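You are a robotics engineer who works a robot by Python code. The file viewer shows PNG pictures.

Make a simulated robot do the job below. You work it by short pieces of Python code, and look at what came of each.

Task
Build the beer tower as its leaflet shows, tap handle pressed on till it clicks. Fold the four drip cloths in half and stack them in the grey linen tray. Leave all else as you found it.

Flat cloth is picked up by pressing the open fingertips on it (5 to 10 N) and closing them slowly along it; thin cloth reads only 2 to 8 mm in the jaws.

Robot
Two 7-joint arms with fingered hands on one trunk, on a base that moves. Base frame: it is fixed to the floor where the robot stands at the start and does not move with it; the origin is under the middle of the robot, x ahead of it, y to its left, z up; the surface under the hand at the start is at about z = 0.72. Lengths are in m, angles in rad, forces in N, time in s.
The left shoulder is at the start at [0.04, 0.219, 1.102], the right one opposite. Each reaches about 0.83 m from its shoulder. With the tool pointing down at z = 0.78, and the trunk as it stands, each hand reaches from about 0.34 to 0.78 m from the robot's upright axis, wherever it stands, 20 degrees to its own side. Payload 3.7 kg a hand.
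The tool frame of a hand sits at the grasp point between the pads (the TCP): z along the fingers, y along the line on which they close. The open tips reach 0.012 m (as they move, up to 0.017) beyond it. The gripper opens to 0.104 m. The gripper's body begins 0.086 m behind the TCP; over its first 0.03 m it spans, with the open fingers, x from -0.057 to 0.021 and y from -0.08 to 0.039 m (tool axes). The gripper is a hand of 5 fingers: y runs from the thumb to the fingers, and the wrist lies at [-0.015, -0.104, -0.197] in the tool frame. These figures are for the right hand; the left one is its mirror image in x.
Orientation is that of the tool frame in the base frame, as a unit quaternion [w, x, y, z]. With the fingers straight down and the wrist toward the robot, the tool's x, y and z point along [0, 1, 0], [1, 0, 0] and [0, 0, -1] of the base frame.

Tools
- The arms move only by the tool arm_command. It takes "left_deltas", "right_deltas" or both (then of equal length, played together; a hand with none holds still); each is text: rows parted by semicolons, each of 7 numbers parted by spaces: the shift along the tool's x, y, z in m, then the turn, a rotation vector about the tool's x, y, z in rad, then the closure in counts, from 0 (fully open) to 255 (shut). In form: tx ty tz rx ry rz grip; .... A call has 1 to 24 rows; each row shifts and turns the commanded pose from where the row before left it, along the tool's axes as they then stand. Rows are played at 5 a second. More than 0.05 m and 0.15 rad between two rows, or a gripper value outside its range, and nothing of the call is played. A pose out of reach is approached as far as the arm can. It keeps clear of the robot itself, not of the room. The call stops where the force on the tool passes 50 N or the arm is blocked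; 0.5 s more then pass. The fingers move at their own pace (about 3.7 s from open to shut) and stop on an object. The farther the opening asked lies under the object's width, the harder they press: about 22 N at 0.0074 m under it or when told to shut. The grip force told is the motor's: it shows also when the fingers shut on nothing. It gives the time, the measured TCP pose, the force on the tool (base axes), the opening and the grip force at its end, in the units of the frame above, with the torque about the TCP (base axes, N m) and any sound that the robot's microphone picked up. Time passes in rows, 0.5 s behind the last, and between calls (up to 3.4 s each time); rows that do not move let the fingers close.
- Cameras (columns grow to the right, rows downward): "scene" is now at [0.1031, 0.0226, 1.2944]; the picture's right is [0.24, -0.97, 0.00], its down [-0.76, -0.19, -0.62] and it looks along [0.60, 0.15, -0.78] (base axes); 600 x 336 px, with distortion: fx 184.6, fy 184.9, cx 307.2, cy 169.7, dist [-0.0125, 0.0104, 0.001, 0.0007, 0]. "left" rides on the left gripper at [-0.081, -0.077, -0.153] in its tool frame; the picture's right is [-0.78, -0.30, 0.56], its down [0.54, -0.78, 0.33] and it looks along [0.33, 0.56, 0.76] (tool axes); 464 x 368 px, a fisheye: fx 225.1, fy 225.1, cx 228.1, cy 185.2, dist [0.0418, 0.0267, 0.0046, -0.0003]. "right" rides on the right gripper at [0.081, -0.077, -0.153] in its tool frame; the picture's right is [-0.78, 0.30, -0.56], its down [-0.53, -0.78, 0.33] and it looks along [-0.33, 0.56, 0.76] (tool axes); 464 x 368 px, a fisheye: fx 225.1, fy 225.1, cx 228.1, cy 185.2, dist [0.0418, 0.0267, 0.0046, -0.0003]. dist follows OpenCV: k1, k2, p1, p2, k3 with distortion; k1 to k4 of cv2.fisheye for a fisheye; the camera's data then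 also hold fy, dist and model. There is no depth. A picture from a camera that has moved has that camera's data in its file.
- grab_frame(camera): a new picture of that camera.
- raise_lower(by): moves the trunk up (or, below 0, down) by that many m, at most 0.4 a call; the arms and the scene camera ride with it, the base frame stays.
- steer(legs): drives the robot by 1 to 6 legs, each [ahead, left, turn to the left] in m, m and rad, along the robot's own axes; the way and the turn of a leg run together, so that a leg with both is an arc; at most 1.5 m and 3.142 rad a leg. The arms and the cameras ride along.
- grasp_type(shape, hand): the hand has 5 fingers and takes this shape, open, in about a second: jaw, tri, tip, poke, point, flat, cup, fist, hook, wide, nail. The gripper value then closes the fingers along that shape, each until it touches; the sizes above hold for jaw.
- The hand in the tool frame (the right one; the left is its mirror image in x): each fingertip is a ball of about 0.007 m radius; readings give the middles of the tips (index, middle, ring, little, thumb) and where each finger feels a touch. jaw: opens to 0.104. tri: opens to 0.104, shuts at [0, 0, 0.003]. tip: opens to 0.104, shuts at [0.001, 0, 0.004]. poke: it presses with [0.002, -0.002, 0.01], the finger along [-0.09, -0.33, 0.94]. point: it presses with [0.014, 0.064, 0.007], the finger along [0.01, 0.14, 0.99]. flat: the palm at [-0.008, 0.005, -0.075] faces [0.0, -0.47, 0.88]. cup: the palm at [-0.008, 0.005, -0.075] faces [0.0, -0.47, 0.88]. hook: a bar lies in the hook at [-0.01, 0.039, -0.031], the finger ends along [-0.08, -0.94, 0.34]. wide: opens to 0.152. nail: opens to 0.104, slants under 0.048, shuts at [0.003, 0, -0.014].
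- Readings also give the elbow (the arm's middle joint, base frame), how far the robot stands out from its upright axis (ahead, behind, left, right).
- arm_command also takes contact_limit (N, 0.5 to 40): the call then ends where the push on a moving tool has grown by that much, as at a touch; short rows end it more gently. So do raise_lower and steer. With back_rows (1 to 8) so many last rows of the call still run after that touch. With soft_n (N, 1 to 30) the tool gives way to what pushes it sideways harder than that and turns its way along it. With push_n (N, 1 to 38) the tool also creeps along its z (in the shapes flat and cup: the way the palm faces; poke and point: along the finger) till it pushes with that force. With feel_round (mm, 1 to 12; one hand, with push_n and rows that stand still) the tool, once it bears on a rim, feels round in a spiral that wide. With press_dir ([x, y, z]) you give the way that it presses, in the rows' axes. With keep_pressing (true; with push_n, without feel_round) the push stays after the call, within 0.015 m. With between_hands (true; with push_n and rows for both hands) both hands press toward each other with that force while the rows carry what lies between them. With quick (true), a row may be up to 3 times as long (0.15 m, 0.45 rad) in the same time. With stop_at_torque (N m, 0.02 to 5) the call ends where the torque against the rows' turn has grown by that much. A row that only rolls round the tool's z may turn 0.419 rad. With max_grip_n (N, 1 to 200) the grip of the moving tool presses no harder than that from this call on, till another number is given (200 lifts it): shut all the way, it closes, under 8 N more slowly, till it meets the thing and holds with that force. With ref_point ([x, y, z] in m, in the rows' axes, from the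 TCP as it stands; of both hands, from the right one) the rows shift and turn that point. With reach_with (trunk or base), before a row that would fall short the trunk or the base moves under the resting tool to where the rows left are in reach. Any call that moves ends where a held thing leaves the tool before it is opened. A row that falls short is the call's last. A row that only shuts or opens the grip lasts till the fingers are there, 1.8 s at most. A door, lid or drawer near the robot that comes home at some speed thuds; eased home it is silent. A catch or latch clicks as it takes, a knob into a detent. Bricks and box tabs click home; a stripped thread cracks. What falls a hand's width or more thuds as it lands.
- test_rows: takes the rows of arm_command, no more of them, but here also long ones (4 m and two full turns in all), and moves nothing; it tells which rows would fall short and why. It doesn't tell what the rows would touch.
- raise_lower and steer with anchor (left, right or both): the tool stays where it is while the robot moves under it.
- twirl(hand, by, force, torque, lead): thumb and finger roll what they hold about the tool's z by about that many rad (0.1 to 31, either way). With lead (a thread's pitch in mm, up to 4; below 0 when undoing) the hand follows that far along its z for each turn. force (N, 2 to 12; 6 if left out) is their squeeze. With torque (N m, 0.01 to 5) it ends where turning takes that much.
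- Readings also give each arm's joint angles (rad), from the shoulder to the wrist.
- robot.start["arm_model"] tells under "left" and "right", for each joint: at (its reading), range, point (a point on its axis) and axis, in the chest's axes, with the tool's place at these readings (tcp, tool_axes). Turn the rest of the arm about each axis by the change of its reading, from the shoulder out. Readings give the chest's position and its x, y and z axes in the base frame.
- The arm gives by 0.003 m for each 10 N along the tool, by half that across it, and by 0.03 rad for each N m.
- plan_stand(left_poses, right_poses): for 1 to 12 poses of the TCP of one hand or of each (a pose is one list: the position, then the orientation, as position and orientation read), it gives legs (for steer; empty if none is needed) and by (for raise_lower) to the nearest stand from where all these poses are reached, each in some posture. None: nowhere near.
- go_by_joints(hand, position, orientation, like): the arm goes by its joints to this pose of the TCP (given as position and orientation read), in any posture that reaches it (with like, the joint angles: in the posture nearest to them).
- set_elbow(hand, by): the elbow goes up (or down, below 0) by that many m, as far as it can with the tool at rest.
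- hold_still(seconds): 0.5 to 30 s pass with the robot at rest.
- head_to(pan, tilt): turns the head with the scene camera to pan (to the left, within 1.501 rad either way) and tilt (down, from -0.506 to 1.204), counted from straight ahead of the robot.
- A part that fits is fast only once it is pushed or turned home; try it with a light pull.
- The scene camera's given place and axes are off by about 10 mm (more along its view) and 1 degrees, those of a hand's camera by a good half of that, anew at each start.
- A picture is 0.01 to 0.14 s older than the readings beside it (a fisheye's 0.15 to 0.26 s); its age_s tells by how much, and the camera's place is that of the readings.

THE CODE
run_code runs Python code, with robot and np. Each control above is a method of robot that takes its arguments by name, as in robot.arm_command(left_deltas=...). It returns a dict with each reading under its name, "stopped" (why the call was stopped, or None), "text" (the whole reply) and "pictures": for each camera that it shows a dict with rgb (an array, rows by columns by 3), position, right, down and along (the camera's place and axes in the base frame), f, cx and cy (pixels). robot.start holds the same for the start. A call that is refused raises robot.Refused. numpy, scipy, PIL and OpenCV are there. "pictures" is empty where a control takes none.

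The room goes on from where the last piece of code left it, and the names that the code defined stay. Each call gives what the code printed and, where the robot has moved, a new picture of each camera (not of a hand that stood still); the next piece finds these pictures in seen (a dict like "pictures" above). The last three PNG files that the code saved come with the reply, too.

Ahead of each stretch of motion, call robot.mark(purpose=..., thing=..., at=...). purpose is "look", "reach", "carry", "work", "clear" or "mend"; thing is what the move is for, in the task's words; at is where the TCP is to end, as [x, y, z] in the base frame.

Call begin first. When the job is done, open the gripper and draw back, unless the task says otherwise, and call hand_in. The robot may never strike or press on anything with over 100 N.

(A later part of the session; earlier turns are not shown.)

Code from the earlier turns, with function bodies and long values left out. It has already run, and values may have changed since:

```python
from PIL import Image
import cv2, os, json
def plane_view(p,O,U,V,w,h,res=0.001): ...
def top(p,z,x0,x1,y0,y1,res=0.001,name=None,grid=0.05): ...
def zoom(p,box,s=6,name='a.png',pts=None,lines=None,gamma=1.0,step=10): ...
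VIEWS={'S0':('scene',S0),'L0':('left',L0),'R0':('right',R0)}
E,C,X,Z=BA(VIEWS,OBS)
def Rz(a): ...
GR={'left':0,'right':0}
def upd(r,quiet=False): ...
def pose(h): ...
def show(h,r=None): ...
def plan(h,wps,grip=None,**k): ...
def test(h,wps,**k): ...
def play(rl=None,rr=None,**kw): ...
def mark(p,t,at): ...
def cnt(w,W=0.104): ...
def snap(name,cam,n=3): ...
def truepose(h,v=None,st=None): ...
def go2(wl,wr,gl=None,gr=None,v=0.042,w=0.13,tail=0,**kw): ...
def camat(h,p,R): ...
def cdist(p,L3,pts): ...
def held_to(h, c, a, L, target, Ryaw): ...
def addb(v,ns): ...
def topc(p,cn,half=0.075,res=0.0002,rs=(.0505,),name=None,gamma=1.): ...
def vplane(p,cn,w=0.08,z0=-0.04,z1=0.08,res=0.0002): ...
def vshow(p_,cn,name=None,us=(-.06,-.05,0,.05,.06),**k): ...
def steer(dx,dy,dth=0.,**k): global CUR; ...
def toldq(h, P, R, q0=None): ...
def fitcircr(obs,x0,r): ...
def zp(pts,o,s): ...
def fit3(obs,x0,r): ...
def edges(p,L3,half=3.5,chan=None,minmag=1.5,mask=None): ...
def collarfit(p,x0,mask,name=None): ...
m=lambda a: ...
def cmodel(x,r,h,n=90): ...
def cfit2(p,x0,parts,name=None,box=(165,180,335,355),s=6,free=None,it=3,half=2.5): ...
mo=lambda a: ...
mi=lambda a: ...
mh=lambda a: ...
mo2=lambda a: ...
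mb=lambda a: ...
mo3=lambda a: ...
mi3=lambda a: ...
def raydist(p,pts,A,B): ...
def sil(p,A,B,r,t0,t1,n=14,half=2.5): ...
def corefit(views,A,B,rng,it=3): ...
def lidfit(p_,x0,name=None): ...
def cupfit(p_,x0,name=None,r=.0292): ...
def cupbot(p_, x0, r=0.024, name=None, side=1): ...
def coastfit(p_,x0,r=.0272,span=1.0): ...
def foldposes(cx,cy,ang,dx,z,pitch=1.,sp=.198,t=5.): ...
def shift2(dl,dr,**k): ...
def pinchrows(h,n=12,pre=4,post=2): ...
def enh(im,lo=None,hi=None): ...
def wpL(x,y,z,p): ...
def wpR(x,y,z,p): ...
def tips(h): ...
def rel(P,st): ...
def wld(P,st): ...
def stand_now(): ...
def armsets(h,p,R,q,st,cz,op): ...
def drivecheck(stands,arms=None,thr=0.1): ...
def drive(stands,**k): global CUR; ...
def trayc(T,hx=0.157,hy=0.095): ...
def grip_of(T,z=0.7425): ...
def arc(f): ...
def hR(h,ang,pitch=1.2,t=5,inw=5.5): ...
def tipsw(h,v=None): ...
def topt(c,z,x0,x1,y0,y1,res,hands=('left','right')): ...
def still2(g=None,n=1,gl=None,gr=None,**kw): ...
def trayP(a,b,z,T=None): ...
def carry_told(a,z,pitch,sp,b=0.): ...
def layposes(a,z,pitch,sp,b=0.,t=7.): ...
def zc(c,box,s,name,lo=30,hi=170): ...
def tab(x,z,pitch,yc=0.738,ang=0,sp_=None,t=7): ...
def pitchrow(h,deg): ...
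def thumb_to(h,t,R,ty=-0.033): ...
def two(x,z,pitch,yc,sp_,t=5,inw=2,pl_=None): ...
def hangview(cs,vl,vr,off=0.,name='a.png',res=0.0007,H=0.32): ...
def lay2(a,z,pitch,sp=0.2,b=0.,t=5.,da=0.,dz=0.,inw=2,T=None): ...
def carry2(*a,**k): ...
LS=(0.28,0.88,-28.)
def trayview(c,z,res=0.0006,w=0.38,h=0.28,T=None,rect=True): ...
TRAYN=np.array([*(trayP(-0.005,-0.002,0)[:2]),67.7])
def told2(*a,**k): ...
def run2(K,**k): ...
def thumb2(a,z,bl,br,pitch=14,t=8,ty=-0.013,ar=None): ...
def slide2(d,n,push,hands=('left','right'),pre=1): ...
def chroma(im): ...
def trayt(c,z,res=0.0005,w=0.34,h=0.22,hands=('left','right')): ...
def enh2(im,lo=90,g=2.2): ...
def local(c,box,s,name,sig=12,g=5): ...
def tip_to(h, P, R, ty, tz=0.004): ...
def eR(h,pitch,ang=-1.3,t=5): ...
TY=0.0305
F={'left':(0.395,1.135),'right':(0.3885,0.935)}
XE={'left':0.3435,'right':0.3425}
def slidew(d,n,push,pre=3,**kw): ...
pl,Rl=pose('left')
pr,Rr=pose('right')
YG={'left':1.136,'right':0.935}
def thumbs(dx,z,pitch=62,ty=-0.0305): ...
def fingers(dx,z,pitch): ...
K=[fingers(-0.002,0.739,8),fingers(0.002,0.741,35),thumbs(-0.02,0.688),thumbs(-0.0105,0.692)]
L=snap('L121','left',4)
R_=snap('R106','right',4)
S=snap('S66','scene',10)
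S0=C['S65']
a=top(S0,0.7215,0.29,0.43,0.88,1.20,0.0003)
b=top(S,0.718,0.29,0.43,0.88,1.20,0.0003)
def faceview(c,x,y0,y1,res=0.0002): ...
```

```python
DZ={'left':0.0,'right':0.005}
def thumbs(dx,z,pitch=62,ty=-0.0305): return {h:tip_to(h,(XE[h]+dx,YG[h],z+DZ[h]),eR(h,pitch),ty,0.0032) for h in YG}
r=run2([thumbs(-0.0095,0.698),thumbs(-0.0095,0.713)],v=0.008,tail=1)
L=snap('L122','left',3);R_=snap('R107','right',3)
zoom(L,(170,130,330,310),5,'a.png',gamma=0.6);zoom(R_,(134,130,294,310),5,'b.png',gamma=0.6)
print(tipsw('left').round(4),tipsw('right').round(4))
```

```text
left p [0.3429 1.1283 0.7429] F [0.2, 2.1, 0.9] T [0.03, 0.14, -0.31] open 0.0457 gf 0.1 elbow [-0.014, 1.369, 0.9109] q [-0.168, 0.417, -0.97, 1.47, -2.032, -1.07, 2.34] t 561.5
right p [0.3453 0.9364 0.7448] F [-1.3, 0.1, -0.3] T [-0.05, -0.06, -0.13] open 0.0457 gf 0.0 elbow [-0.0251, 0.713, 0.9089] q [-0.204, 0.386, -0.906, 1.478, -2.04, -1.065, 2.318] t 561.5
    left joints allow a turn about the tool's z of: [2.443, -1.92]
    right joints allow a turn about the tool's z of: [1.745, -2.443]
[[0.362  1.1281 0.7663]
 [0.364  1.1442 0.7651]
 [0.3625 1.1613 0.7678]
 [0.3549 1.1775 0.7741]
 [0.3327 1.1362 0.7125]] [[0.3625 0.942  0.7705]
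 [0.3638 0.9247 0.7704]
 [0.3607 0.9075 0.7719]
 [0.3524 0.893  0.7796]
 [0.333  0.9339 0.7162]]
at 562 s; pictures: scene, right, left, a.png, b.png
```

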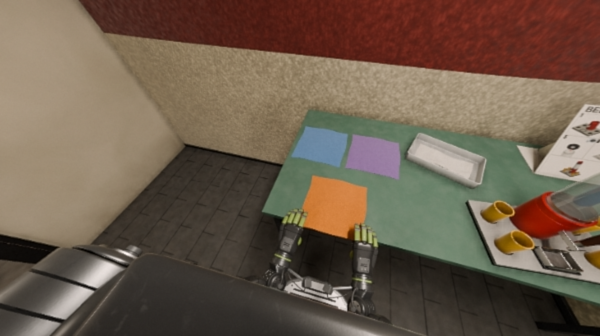

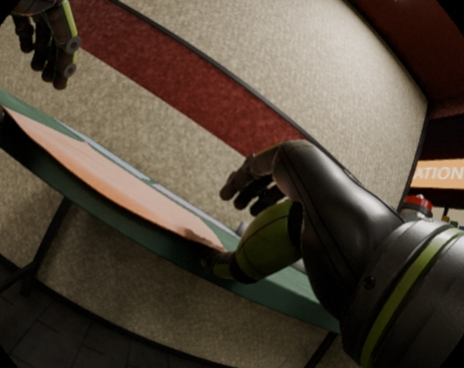

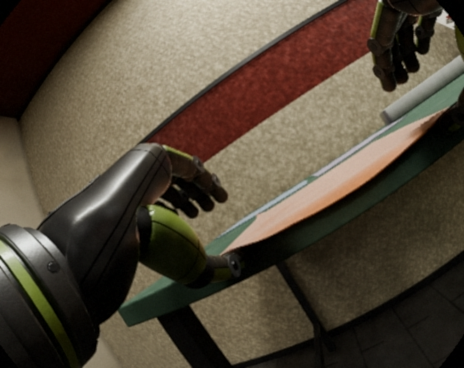

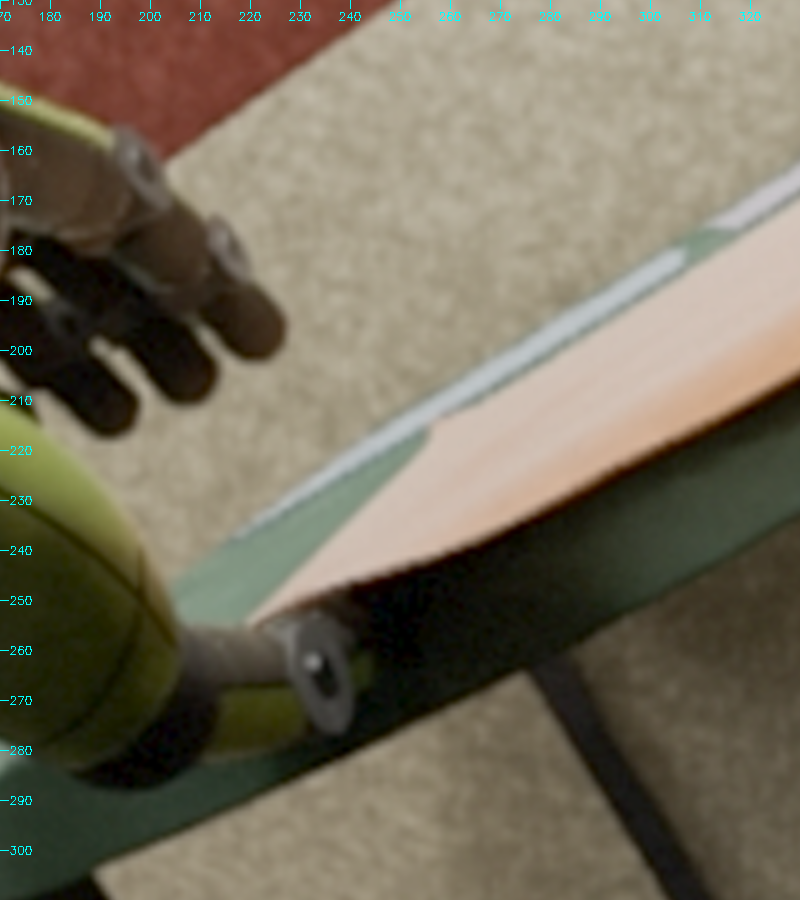

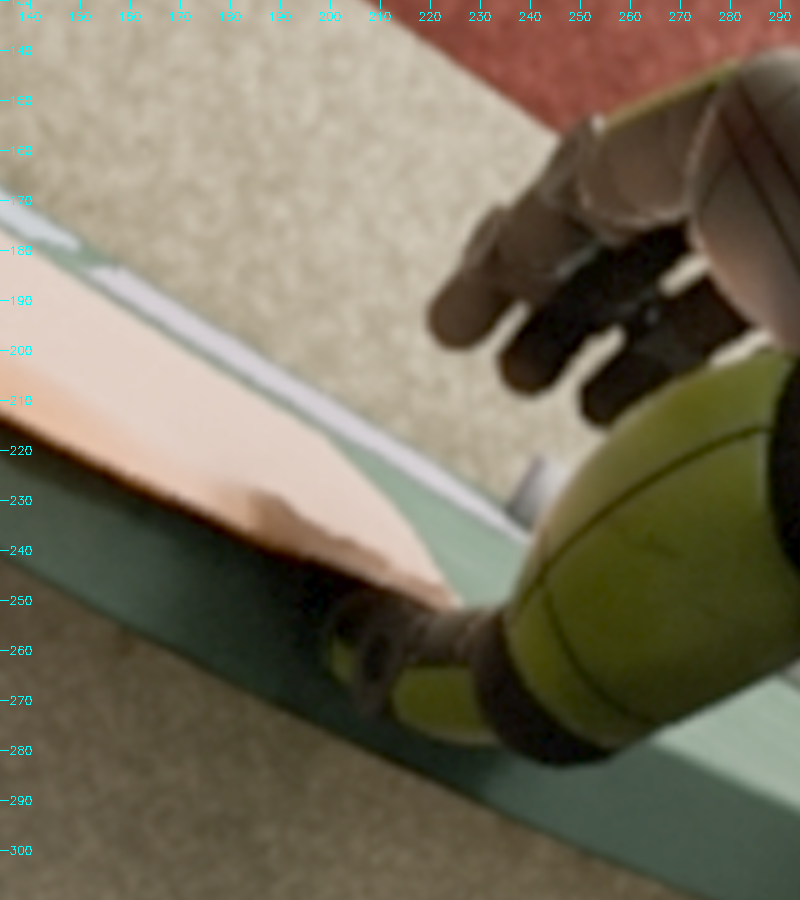

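```python
def edgeclose():
    tg=thumbs(-0.009,0.7185,ty=-0.007);gs=list(np.linspace(GR['left'],255,9)[1:])
    rl=plan('left',[tg['left']],grip=gs,n=8,ease=False)+['0 0 0 0 0 0 255']*3
    rr=plan('right',[tg['right']],grip=gs,n=8,ease=False)+['0 0 0 0 0 0 255']*3
    r=play(rl,rr,max_grip_n=15);show('left');show('right',r);return r
r=edgeclose()
L=snap('L123','left',3);R_=snap('R108','right',3)
zoom(L,(170,130,330,310),5,'a.png',gamma=0.6);zoom(R_,(134,130,294,310),5,'b.png',gamma=0.6)
print(tipsw('left').round(4),tipsw('right').round(4))
```

```text
left p [0.3327 1.1293 0.7279] F [0.0, 3.1, 2.1] T [0.06, 0.11, -0.34] open 0.0 gf 14.9 elbow [-0.0141, 1.366, 0.9089] q [-0.166, 0.407, -0.991, 1.407, -2.054, -1.108, 2.386] t 564.3
right p [0.3334 0.937  0.7305] F [-1.0, 1.1, 1.3] T [-0.07, -0.1, -0.2] open 0.0 gf 15.4 elbow [-0.027, 0.7159, 0.9079] q [-0.211, 0.375, -0.925, 1.424, -2.059, -1.101, 2.349] t 564.3
    left_mean force: [0.24, 2.32, 1.5]
    right_mean force: [-1.03, 0.42, 0.18]
    right_touch: [-, -, -, -, [-0.0011, -0.0054, 0.0113]]
    left joints allow a turn about the tool's z of: [2.443, -1.745]
    right joints allow a turn about the tool's z of: [1.745, -2.443]
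[[0.3398 1.1283 0.7287]
 [0.343  1.1472 0.7272]
 [0.3378 1.1642 0.7262]
 [0.3301 1.1801 0.7329]
 [0.3348 1.1353 0.7179]] [[0.3383 0.9395 0.7319]
 [0.342  0.9251 0.7343]
 [0.335  0.9073 0.7305]
 [0.3261 0.8923 0.7374]
 [0.3337 0.934  0.7217]]
at 565 s; pictures: scene, right, left, a.png, b.png
```

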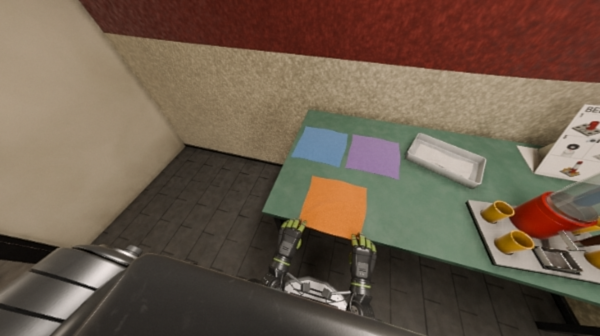

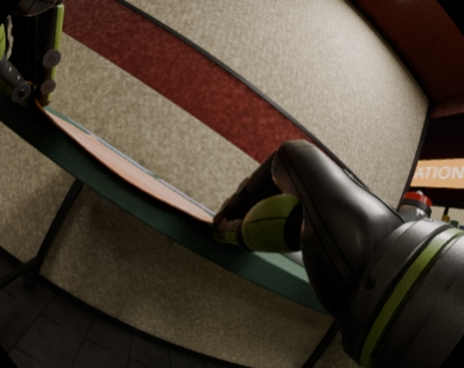

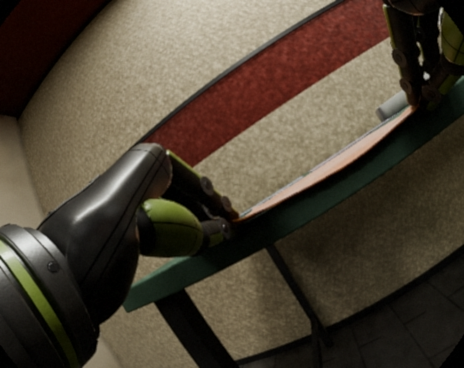

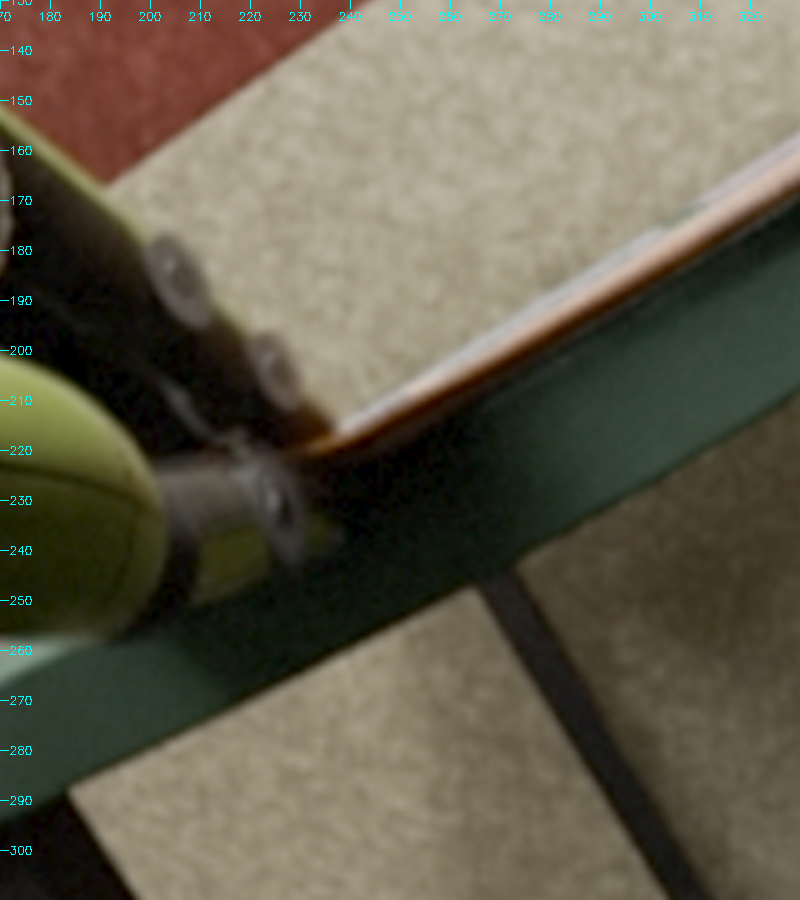

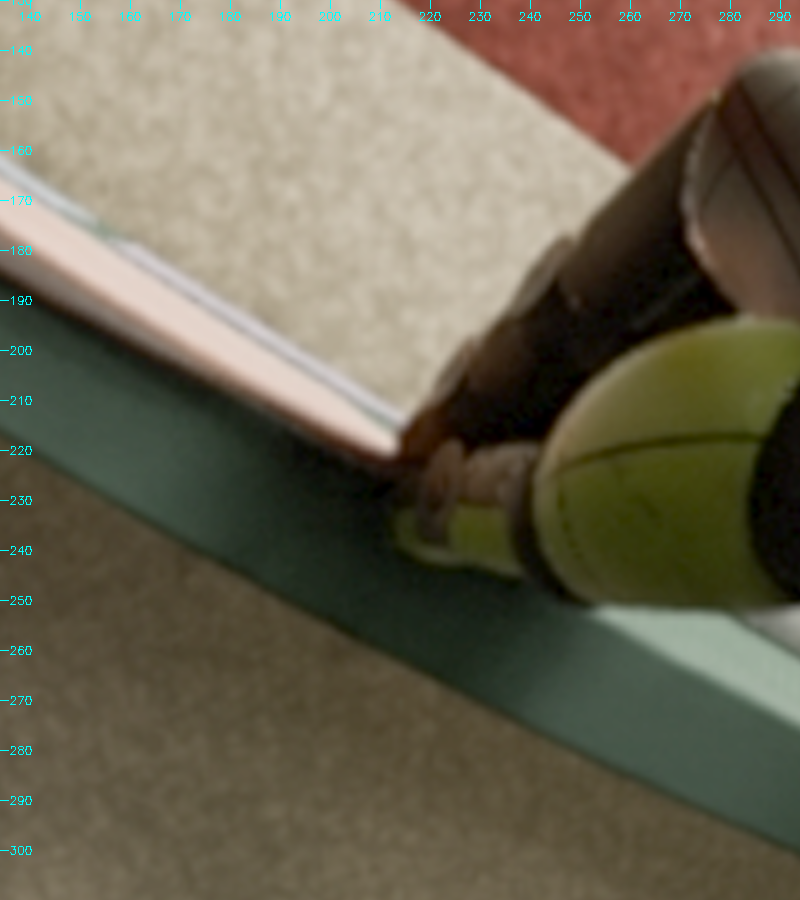

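```python
def liftpath(yc,x0,sp_=0.2):
    K=[two(x0-0.003,0.748,58,yc,sp_),two(x0+0.045,0.83,42,yc,sp_),two(x0+0.125,0.93,34,yc,sp_),two(x0+0.19,0.99,32,yc,sp_)]
    for k,dz in zip(K,(0.005,0.003,0,0)): k['right']=(k['right'][0]+[0,0,dz],k['right'][1])
    return K+[carry2(-0.01,1.03,32,sp=sp_)]
K=liftpath(1.035,0.334)
print([k['left'][0].round(3) for k in K]);print([np.linalg.norm(camat('left',*k['left'])['position']-camat('right',*k['right'])['position']).round(3) for k in K])
mark('carry','orange drip cloth',trayP(-0.01,0,1.03))
r=run2(K,v=0.026,w=0.09,tail=1)
L=snap('L124','left',4);R_=snap('R109','right',4);S=snap('S67','scene',4)
hangview([L,R_,S],'L124','R109',0.012,'a.png');None
drivecheck([LS])
```

```text
[array([0.329, 1.128, 0.75 ]), array([0.377, 1.129, 0.834]), array([0.457, 1.129, 0.933]), array([0.522, 1.13 , 0.992]), array([0.576, 1.091, 1.033])]
[np.float64(0.069), np.float64(0.069), np.float64(0.07), np.float64(0.07), np.float64(0.07)]
left p [0.5772 1.0929 1.0317] F [0.4, 0.6, 1.2] T [-0.07, 0.21, -0.17] open 0.0 gf 15.1 elbow [0.2371, 1.306, 0.973] q [0.695, 0.199, -0.695, 1.897, -0.187, -1.367, 0.798] t 570.2
right p [0.598  0.8985 1.0296] F [-0.7, 0.8, -0.2] T [-0.03, -0.08, -0.08] open 0.0 gf 15.2 elbow [0.2152, 0.689, 0.9851] q [0.656, 0.447, -0.503, 1.888, 0.244, -1.1, 0.552] t 570.2
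    left joints allow a turn about the tool's z of: [4.189, -1.047]
    right joints allow a turn about the tool's z of: [1.92, -3.665]
{'right-arm-tube': (0.094, np.float64(1.0)), 'right-arm-collar': (0.084, np.float64(1.0)), 'right-arm-lid': (0.09, np.float64(1.0))}
at 572 s; pictures: scene, right, left, a.png
```

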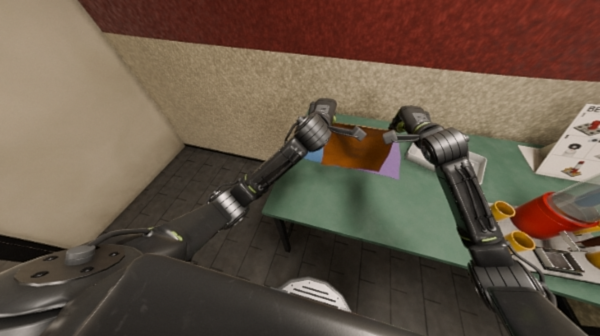

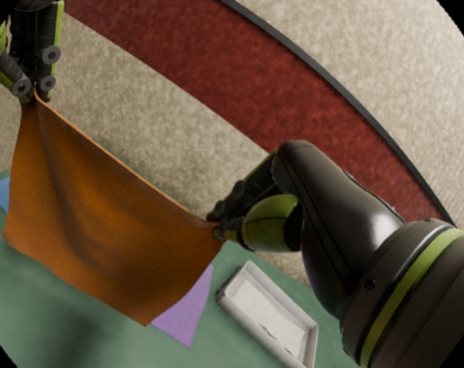

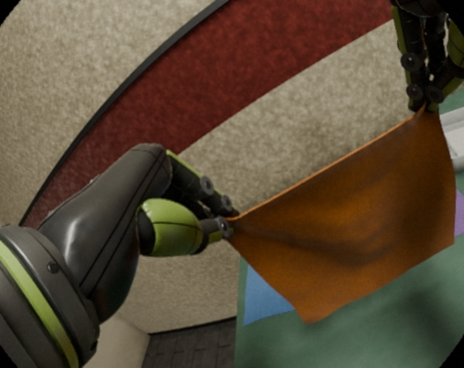

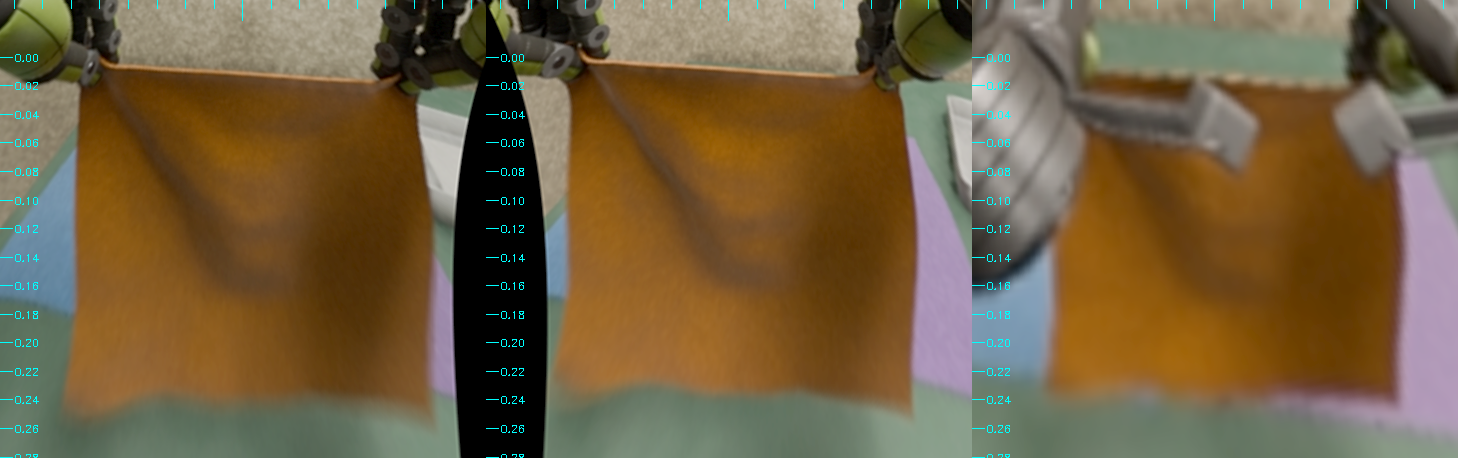

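```python
r=drive([LS]);r=upd(robot.hold_still(seconds=0.8));show('left');show('right')
L=snap('L125','left',4);R_=snap('R110','right',4);S=snap('S68','scene',4)
Image.fromarray(np.vstack([np.hstack([trayview(c,z,0.0007) for c in(L,R_,S)]) for z in(0.76,0.728)])).save('a.png')
def trayc_(P): v=Rz(90-TRAYN[2])@(np.array(P)-[TRAYN[0],TRAYN[1],0]);return v.round(4)
print(trayc_(truepose('left')[0]),trayc_(truepose('right')[0]))
```

```text
[[ 0.333 -0.079 -0.492]]
robot [  0.2827   0.8801 -28.1322] t 574.7 []
left p [0.8321 0.6512 1.0317] F [0.6, 0.8, 1.1] T [0.01, 0.19, -0.19] open 0.0 gf 14.9 elbow [0.6322, 1.0, 0.973] q [0.693, 0.197, -0.695, 1.899, -0.188, -1.368, 0.798] t 575.6
right p [0.7596 0.4702 1.0298] F [-0.4, 0.6, -0.2] T [-0.05, -0.04, -0.05] open 0.0 gf 15.1 elbow [0.3229, 0.466, 0.9852] q [0.656, 0.445, -0.504, 1.888, 0.243, -1.101, 0.553] t 575.6
[-0.0115  0.1033  1.029 ] [-0.0129 -0.0985  1.0296]
at 577 s; pictures: scene, right, left, a.png
```

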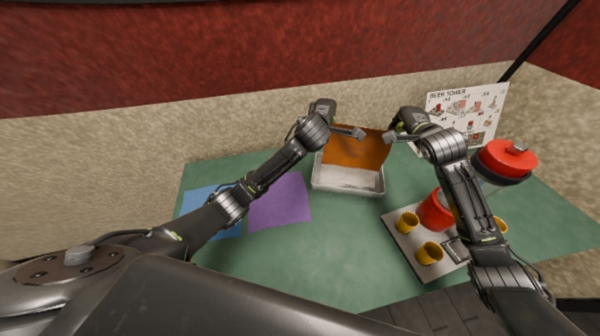

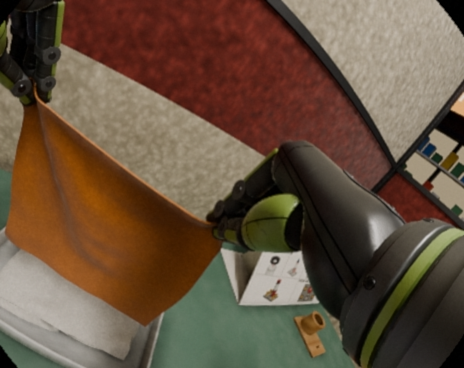

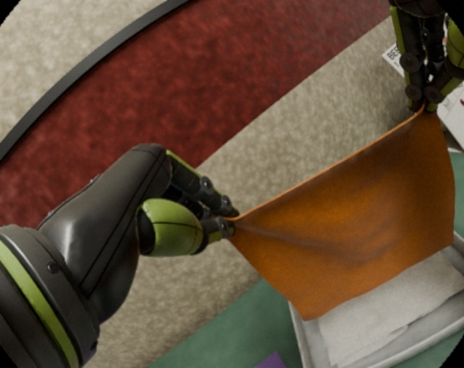

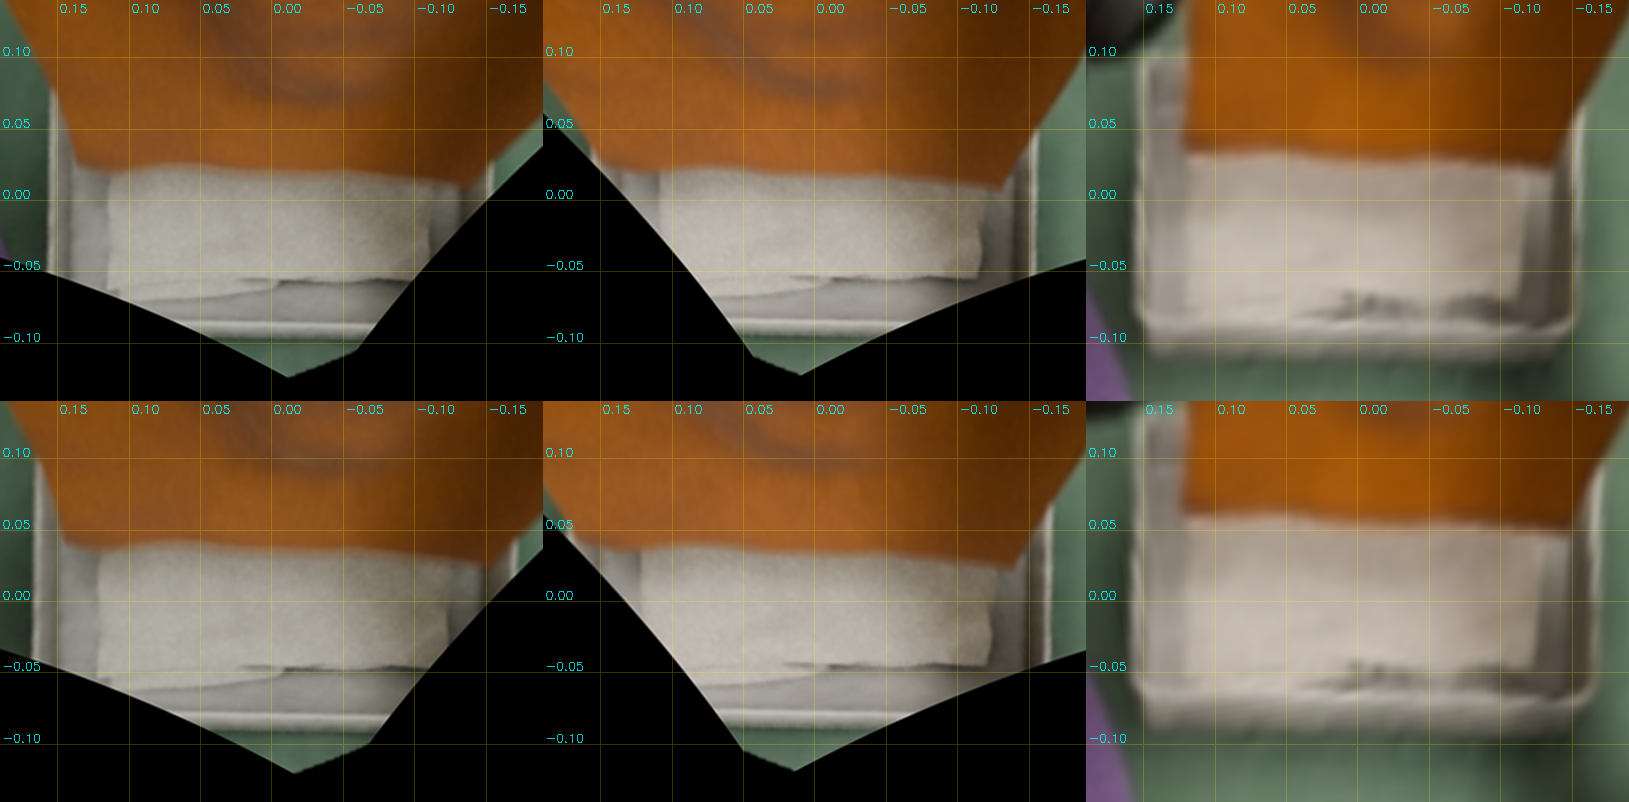

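```python
cl=snap('L126','left');cr=snap('R111','right');cs=snap('S69','scene')
print(trayc_(truepose('left')[0]),trayc_(truepose('right')[0]),GR)
def raw(c): return c['rgb']
a=np.hstack([cv2.resize(VIEWS['L126'][1]['rgb'].astype(np.uint8),None,fx=1.5,fy=1.5),cv2.resize(VIEWS['R111'][1]['rgb'].astype(np.uint8),None,fx=1.5,fy=1.5)])
Image.fromarray(a).save('a.png')
Image.fromarray(cv2.resize(VIEWS['S69'][1]['rgb'].astype(np.uint8),None,fx=2.2,fy=2.2,interpolation=cv2.INTER_CUBIC)).save('b.png')
Image.fromarray(np.hstack([trayview(cl,0.732),trayview(cr,0.732)])).save('c.png')
```

```text
[-0.0115  0.1033  1.029 ] [-0.0129 -0.0985  1.0296] {'left': 255, 'right': 255}
at 577 s; pictures: a.png, b.png, c.png
```

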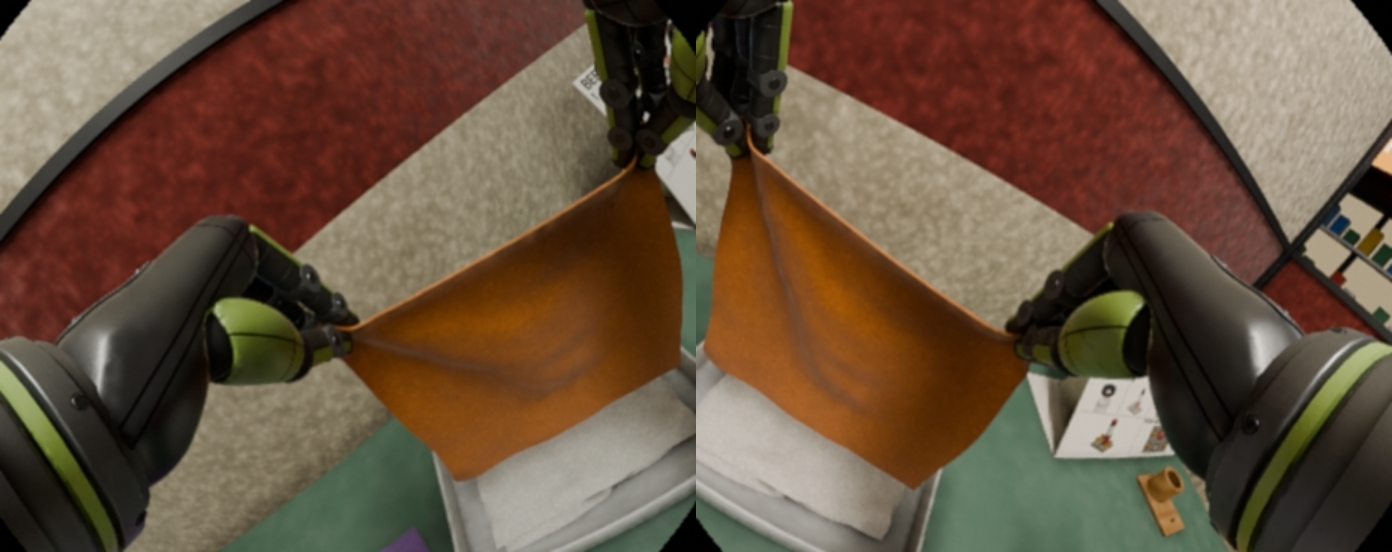

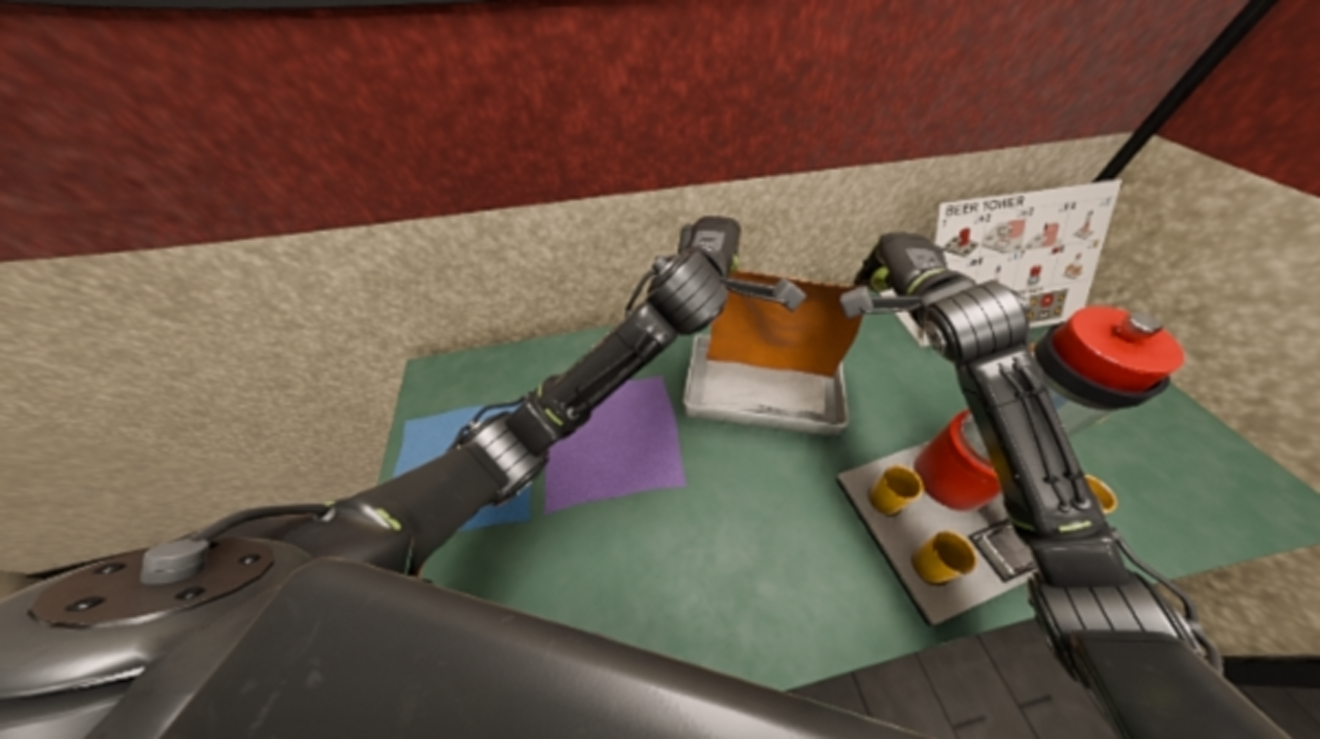

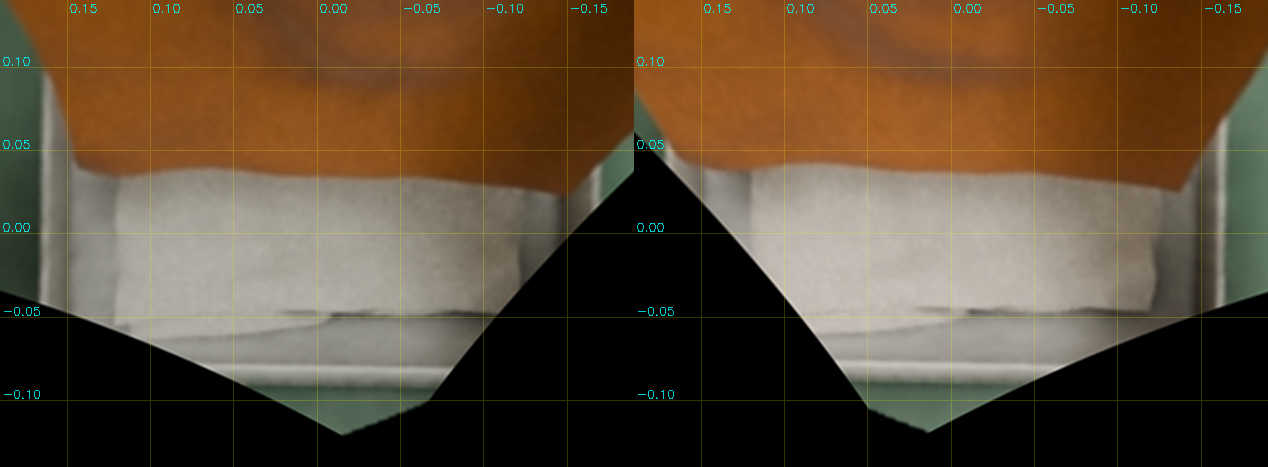

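```python
K=[told2(0.038,0.995,29,sp=0.2,b=0.0,dz=0.004),told2(0.040,0.968,28,sp=0.2,dz=0.004),told2(0.018,0.943,26,sp=0.2,dz=0.004),told2(-0.02,0.905,22,sp=0.2,dz=0.004),told2(-0.07,0.857,18,sp=0.2,dz=0.004)]
mark('work','orange drip cloth: lay lower half in the linen tray',trayP(-0.07,0,0.857))
r=run2(K,v=0.015,w=0.08)
cl=snap('L127','left');cr=snap('R112','right')
print(trayc_(truepose('left')[0]),trayc_(truepose('right')[0]),GR)
def duo(l,r,name='a.png',f=1.5):
    Image.fromarray(np.hstack([cv2.resize(VIEWS[v][1]['rgb'].astype(np.uint8),None,fx=f,fy=f,interpolation=cv2.INTER_CUBIC) for v in (l,r)])).save(name)
duo('L127','R112')
Image.fromarray(np.hstack([trayview(cl,0.735),trayview(cr,0.735)])).save('c.png')
```

```text
left p [0.777  0.6697 0.8598] F [0.5, 0.5, 0.9] T [0.0, 0.13, -0.09] open 0.0 gf 15.3 elbow [0.5771, 1.0401, 0.9271] q [0.435, 0.234, -0.785, 1.803, -0.227, -1.25, 0.939] t 580.7
right p [0.7063 0.4907 0.8613] F [-0.4, -0.1, 0.2] T [0.0, -0.03, 0.0] open 0.0 gf 15.2 elbow [0.26, 0.4932, 0.9439] q [0.384, 0.469, -0.546, 1.813, 0.211, -0.986, 0.565] t 580.7
    left joints allow a turn about the tool's z of: [4.189, -0.873]
    right joints allow a turn about the tool's z of: [1.571, -3.665]
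[-0.0699  0.1     0.8569] [-0.07   -0.0997  0.8613] {'left': 255, 'right': 255}
at 581 s; pictures: scene, right, left, a.png, c.png
```

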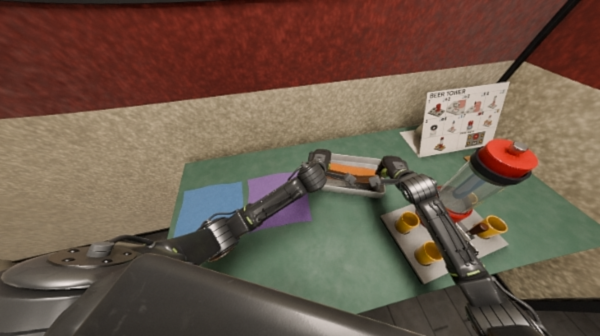

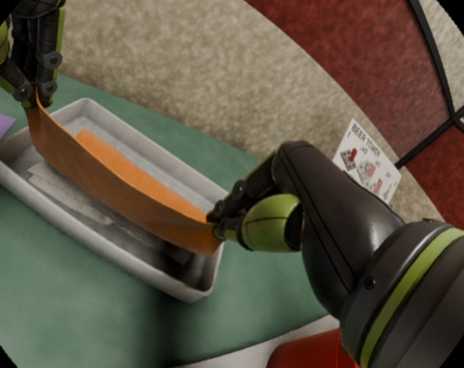

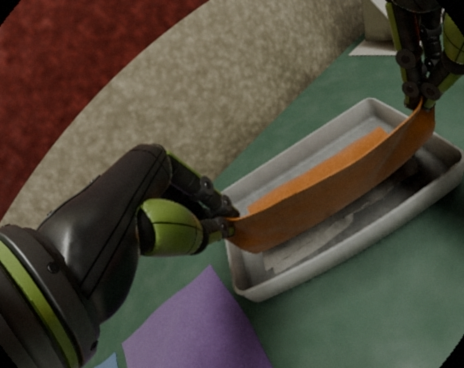

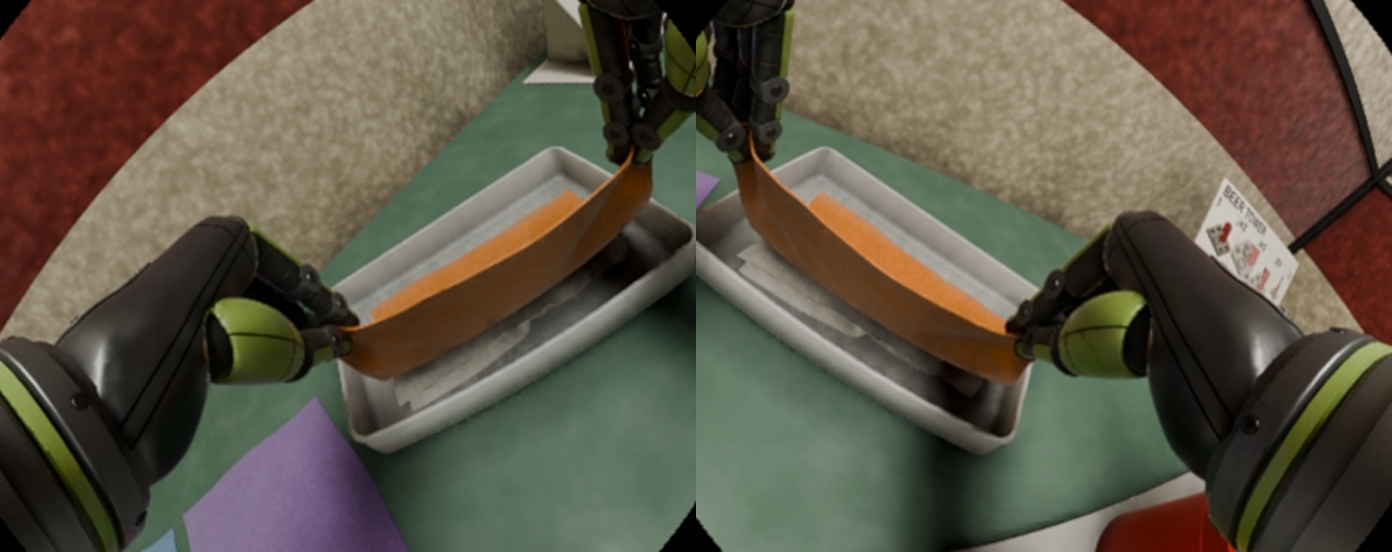

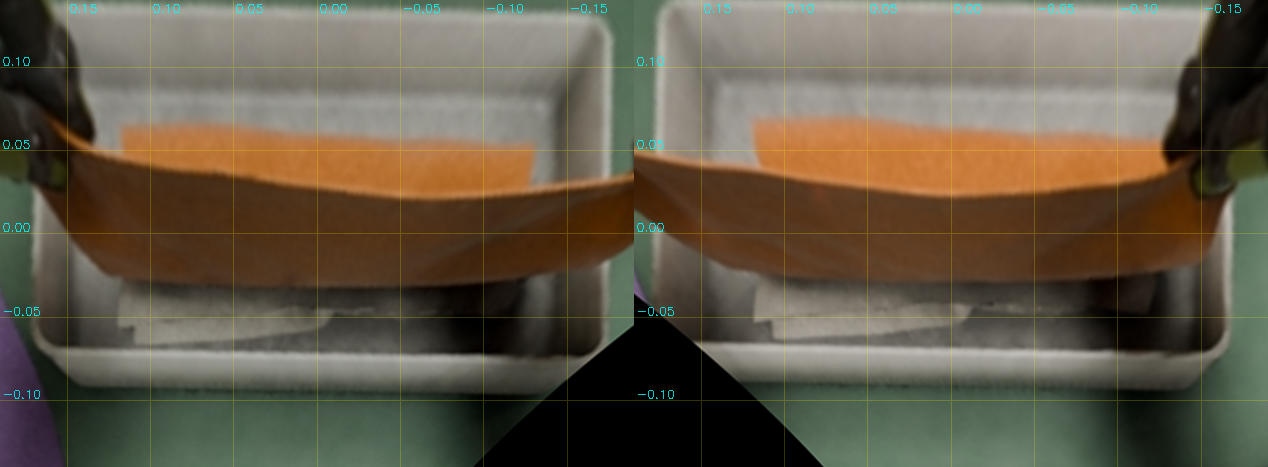

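```python
K=[told2(-0.05,0.838,15,b=-0.002,dz=0.004,da=-0.004),told2(-0.012,0.81,11,b=-0.003,dz=0.004,da=-0.008),told2(0.016,0.784,8,b=-0.003,dz=0.004,da=-0.011),told2(0.032,0.763,5,b=-0.003,dz=0.004,da=-0.012)]
mark('work','orange drip cloth: fold upper half over',trayP(0.03,0,0.763))
r=run2(K,v=0.014,w=0.08)
cl=snap('L128','left');cr=snap('R113','right')
print(trayc_(truepose('left')[0]),trayc_(truepose('right')[0]),GR)
duo('L128','R113')
Image.fromarray(np.hstack([trayview(cl,0.739),trayview(cr,0.739)])).save('c.png')
```

```text
left p [0.8721 0.6264 0.7658] F [0.2, 0.3, 1.2] T [0.01, 0.09, -0.05] open 0.0 gf 14.8 elbow [0.62, 0.959, 0.976] q [0.721, 0.068, -0.744, 1.005, 0.077, -0.915, 0.789] t 583.6
right p [0.7882 0.4537 0.7668] F [-0.4, -0.2, 0.1] T [0.03, -0.06, 0.02] open 0.0 gf 14.8 elbow [0.3711, 0.5101, 0.9778] q [0.702, 0.25, -0.639, 1.038, 0.438, -0.808, 0.323] t 583.6
    left joints allow a turn about the tool's z of: [1.222, -0.873]
    right joints allow a turn about the tool's z of: [1.222, -0.873]
[0.0327 0.0959 0.7631] [ 0.0198 -0.1029  0.7666] {'left': 255, 'right': 255}
at 584 s; pictures: scene, right, left, a.png, c.png
```

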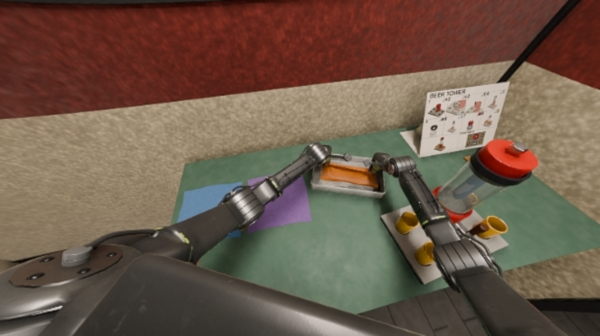

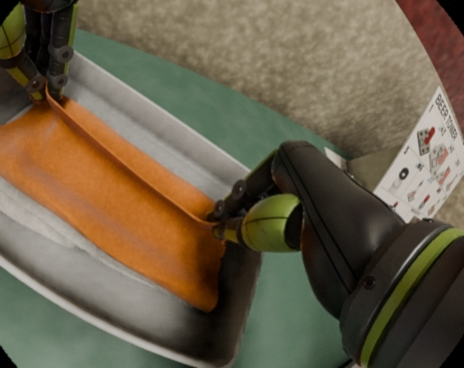

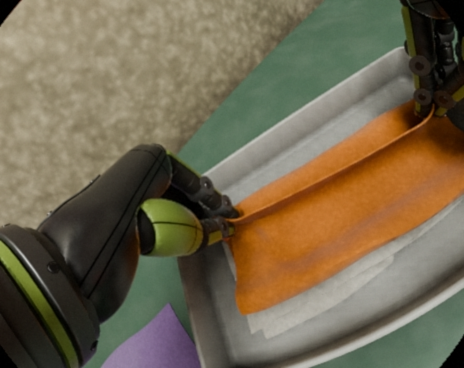

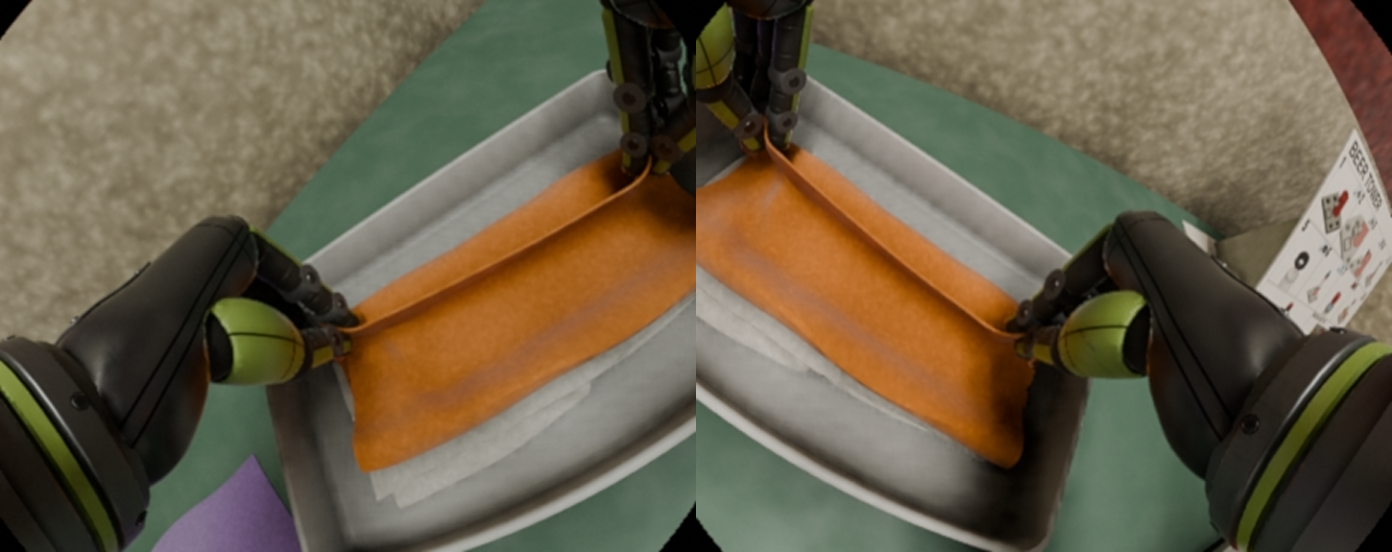

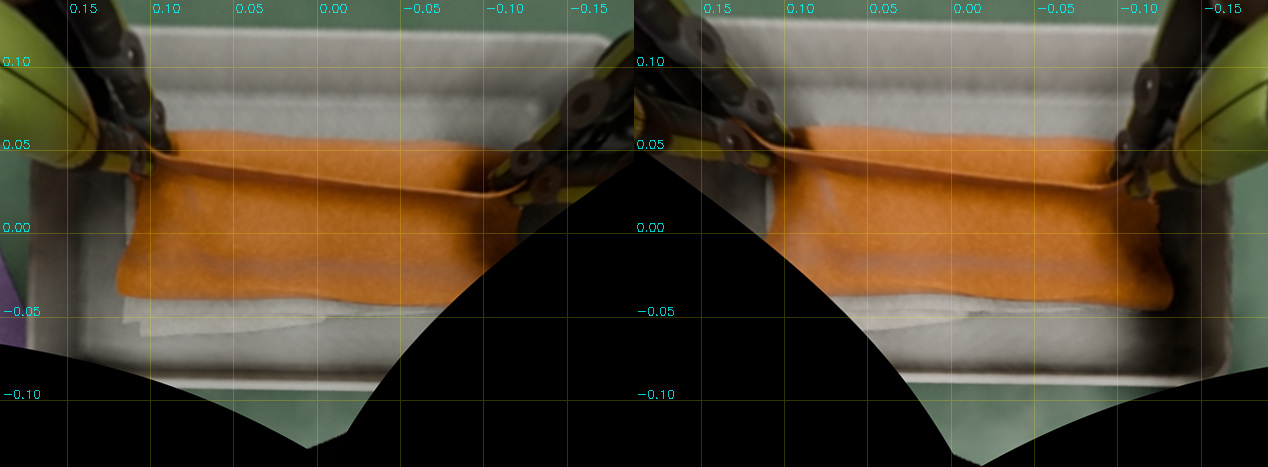

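```python
mark('clear','orange drip cloth',trayP(-0.01,0,0.86))
r=run2([told2(0.034,0.764,5,b=-0.003,dz=0.004,da=-0.012)],gl=cnt(0.024),gr=cnt(0.024),v=0.002,tail=4)
r=run2([told2(0.042,0.772,5,b=-0.003,dz=0.004,da=-0.011),told2(0.05,0.79,6,b=-0.003,dz=0.003,da=-0.008),told2(0.035,0.825,8,sp=0.205),told2(-0.01,0.865,10,sp=0.215)],v=0.02,w=0.08)
cl=snap('L129','left');cr=snap('R114','right')
print(trayc_(truepose('left')[0]),trayc_(truepose('right')[0]),GR)
duo('L129','R114')
Image.fromarray(np.hstack([trayview(cl,0.739),trayview(cr,0.739)])).save('c.png')
```

```text
left p [0.8727 0.627  0.7661] F [0.6, 0.0, 0.9] T [0.05, 0.13, -0.05] open 0.0248 gf 0.1 elbow [0.6193, 0.96, 0.9751] q [0.716, 0.07, -0.744, 1.011, 0.059, -0.916, 0.803] t 585.5
right p [0.7904 0.4529 0.7677] F [-0.4, 0.1, -0.2] T [0.0, -0.07, -0.02] open 0.0243 gf 0.1 elbow [0.375, 0.5099, 0.981] q [0.716, 0.243, -0.639, 1.018, 0.447, -0.813, 0.312] t 585.5
    left_mean force: [0.48, 0.18, 1.09]
    right_mean force: [-0.36, -0.05, -0.05]
    left joints allow a turn about the tool's z of: [1.222, -0.873]
    right joints allow a turn about the tool's z of: [1.222, -0.873]
left p [0.8358 0.6542 0.8676] F [0.6, 0.5, 1.3] T [0.03, 0.16, -0.09] open 0.0248 gf 0.1 elbow [0.6221, 1.007, 0.962] q [0.641, 0.206, -0.73, 1.56, 0.038, -1.258, 0.833] t 587.9
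right p [0.7577 0.4604 0.8659] F [-0.2, 0.0, -0.5] T [-0.02, -0.06, -0.03] open 0.024 gf 0.0 elbow [0.3289, 0.4778, 0.977] q [0.644, 0.405, -0.606, 1.511, 0.403, -1.056, 0.466] t 587.9
    left joints allow a turn about the tool's z of: [2.269, -1.571]
    right joints allow a turn about the tool's z of: [2.094, -1.745]
[-0.0103  0.1078  0.8652] [-0.011  -0.1083  0.8658] {'left': 196, 'right': 196}
at 588 s; pictures: scene, right, left, a.png, c.png
```

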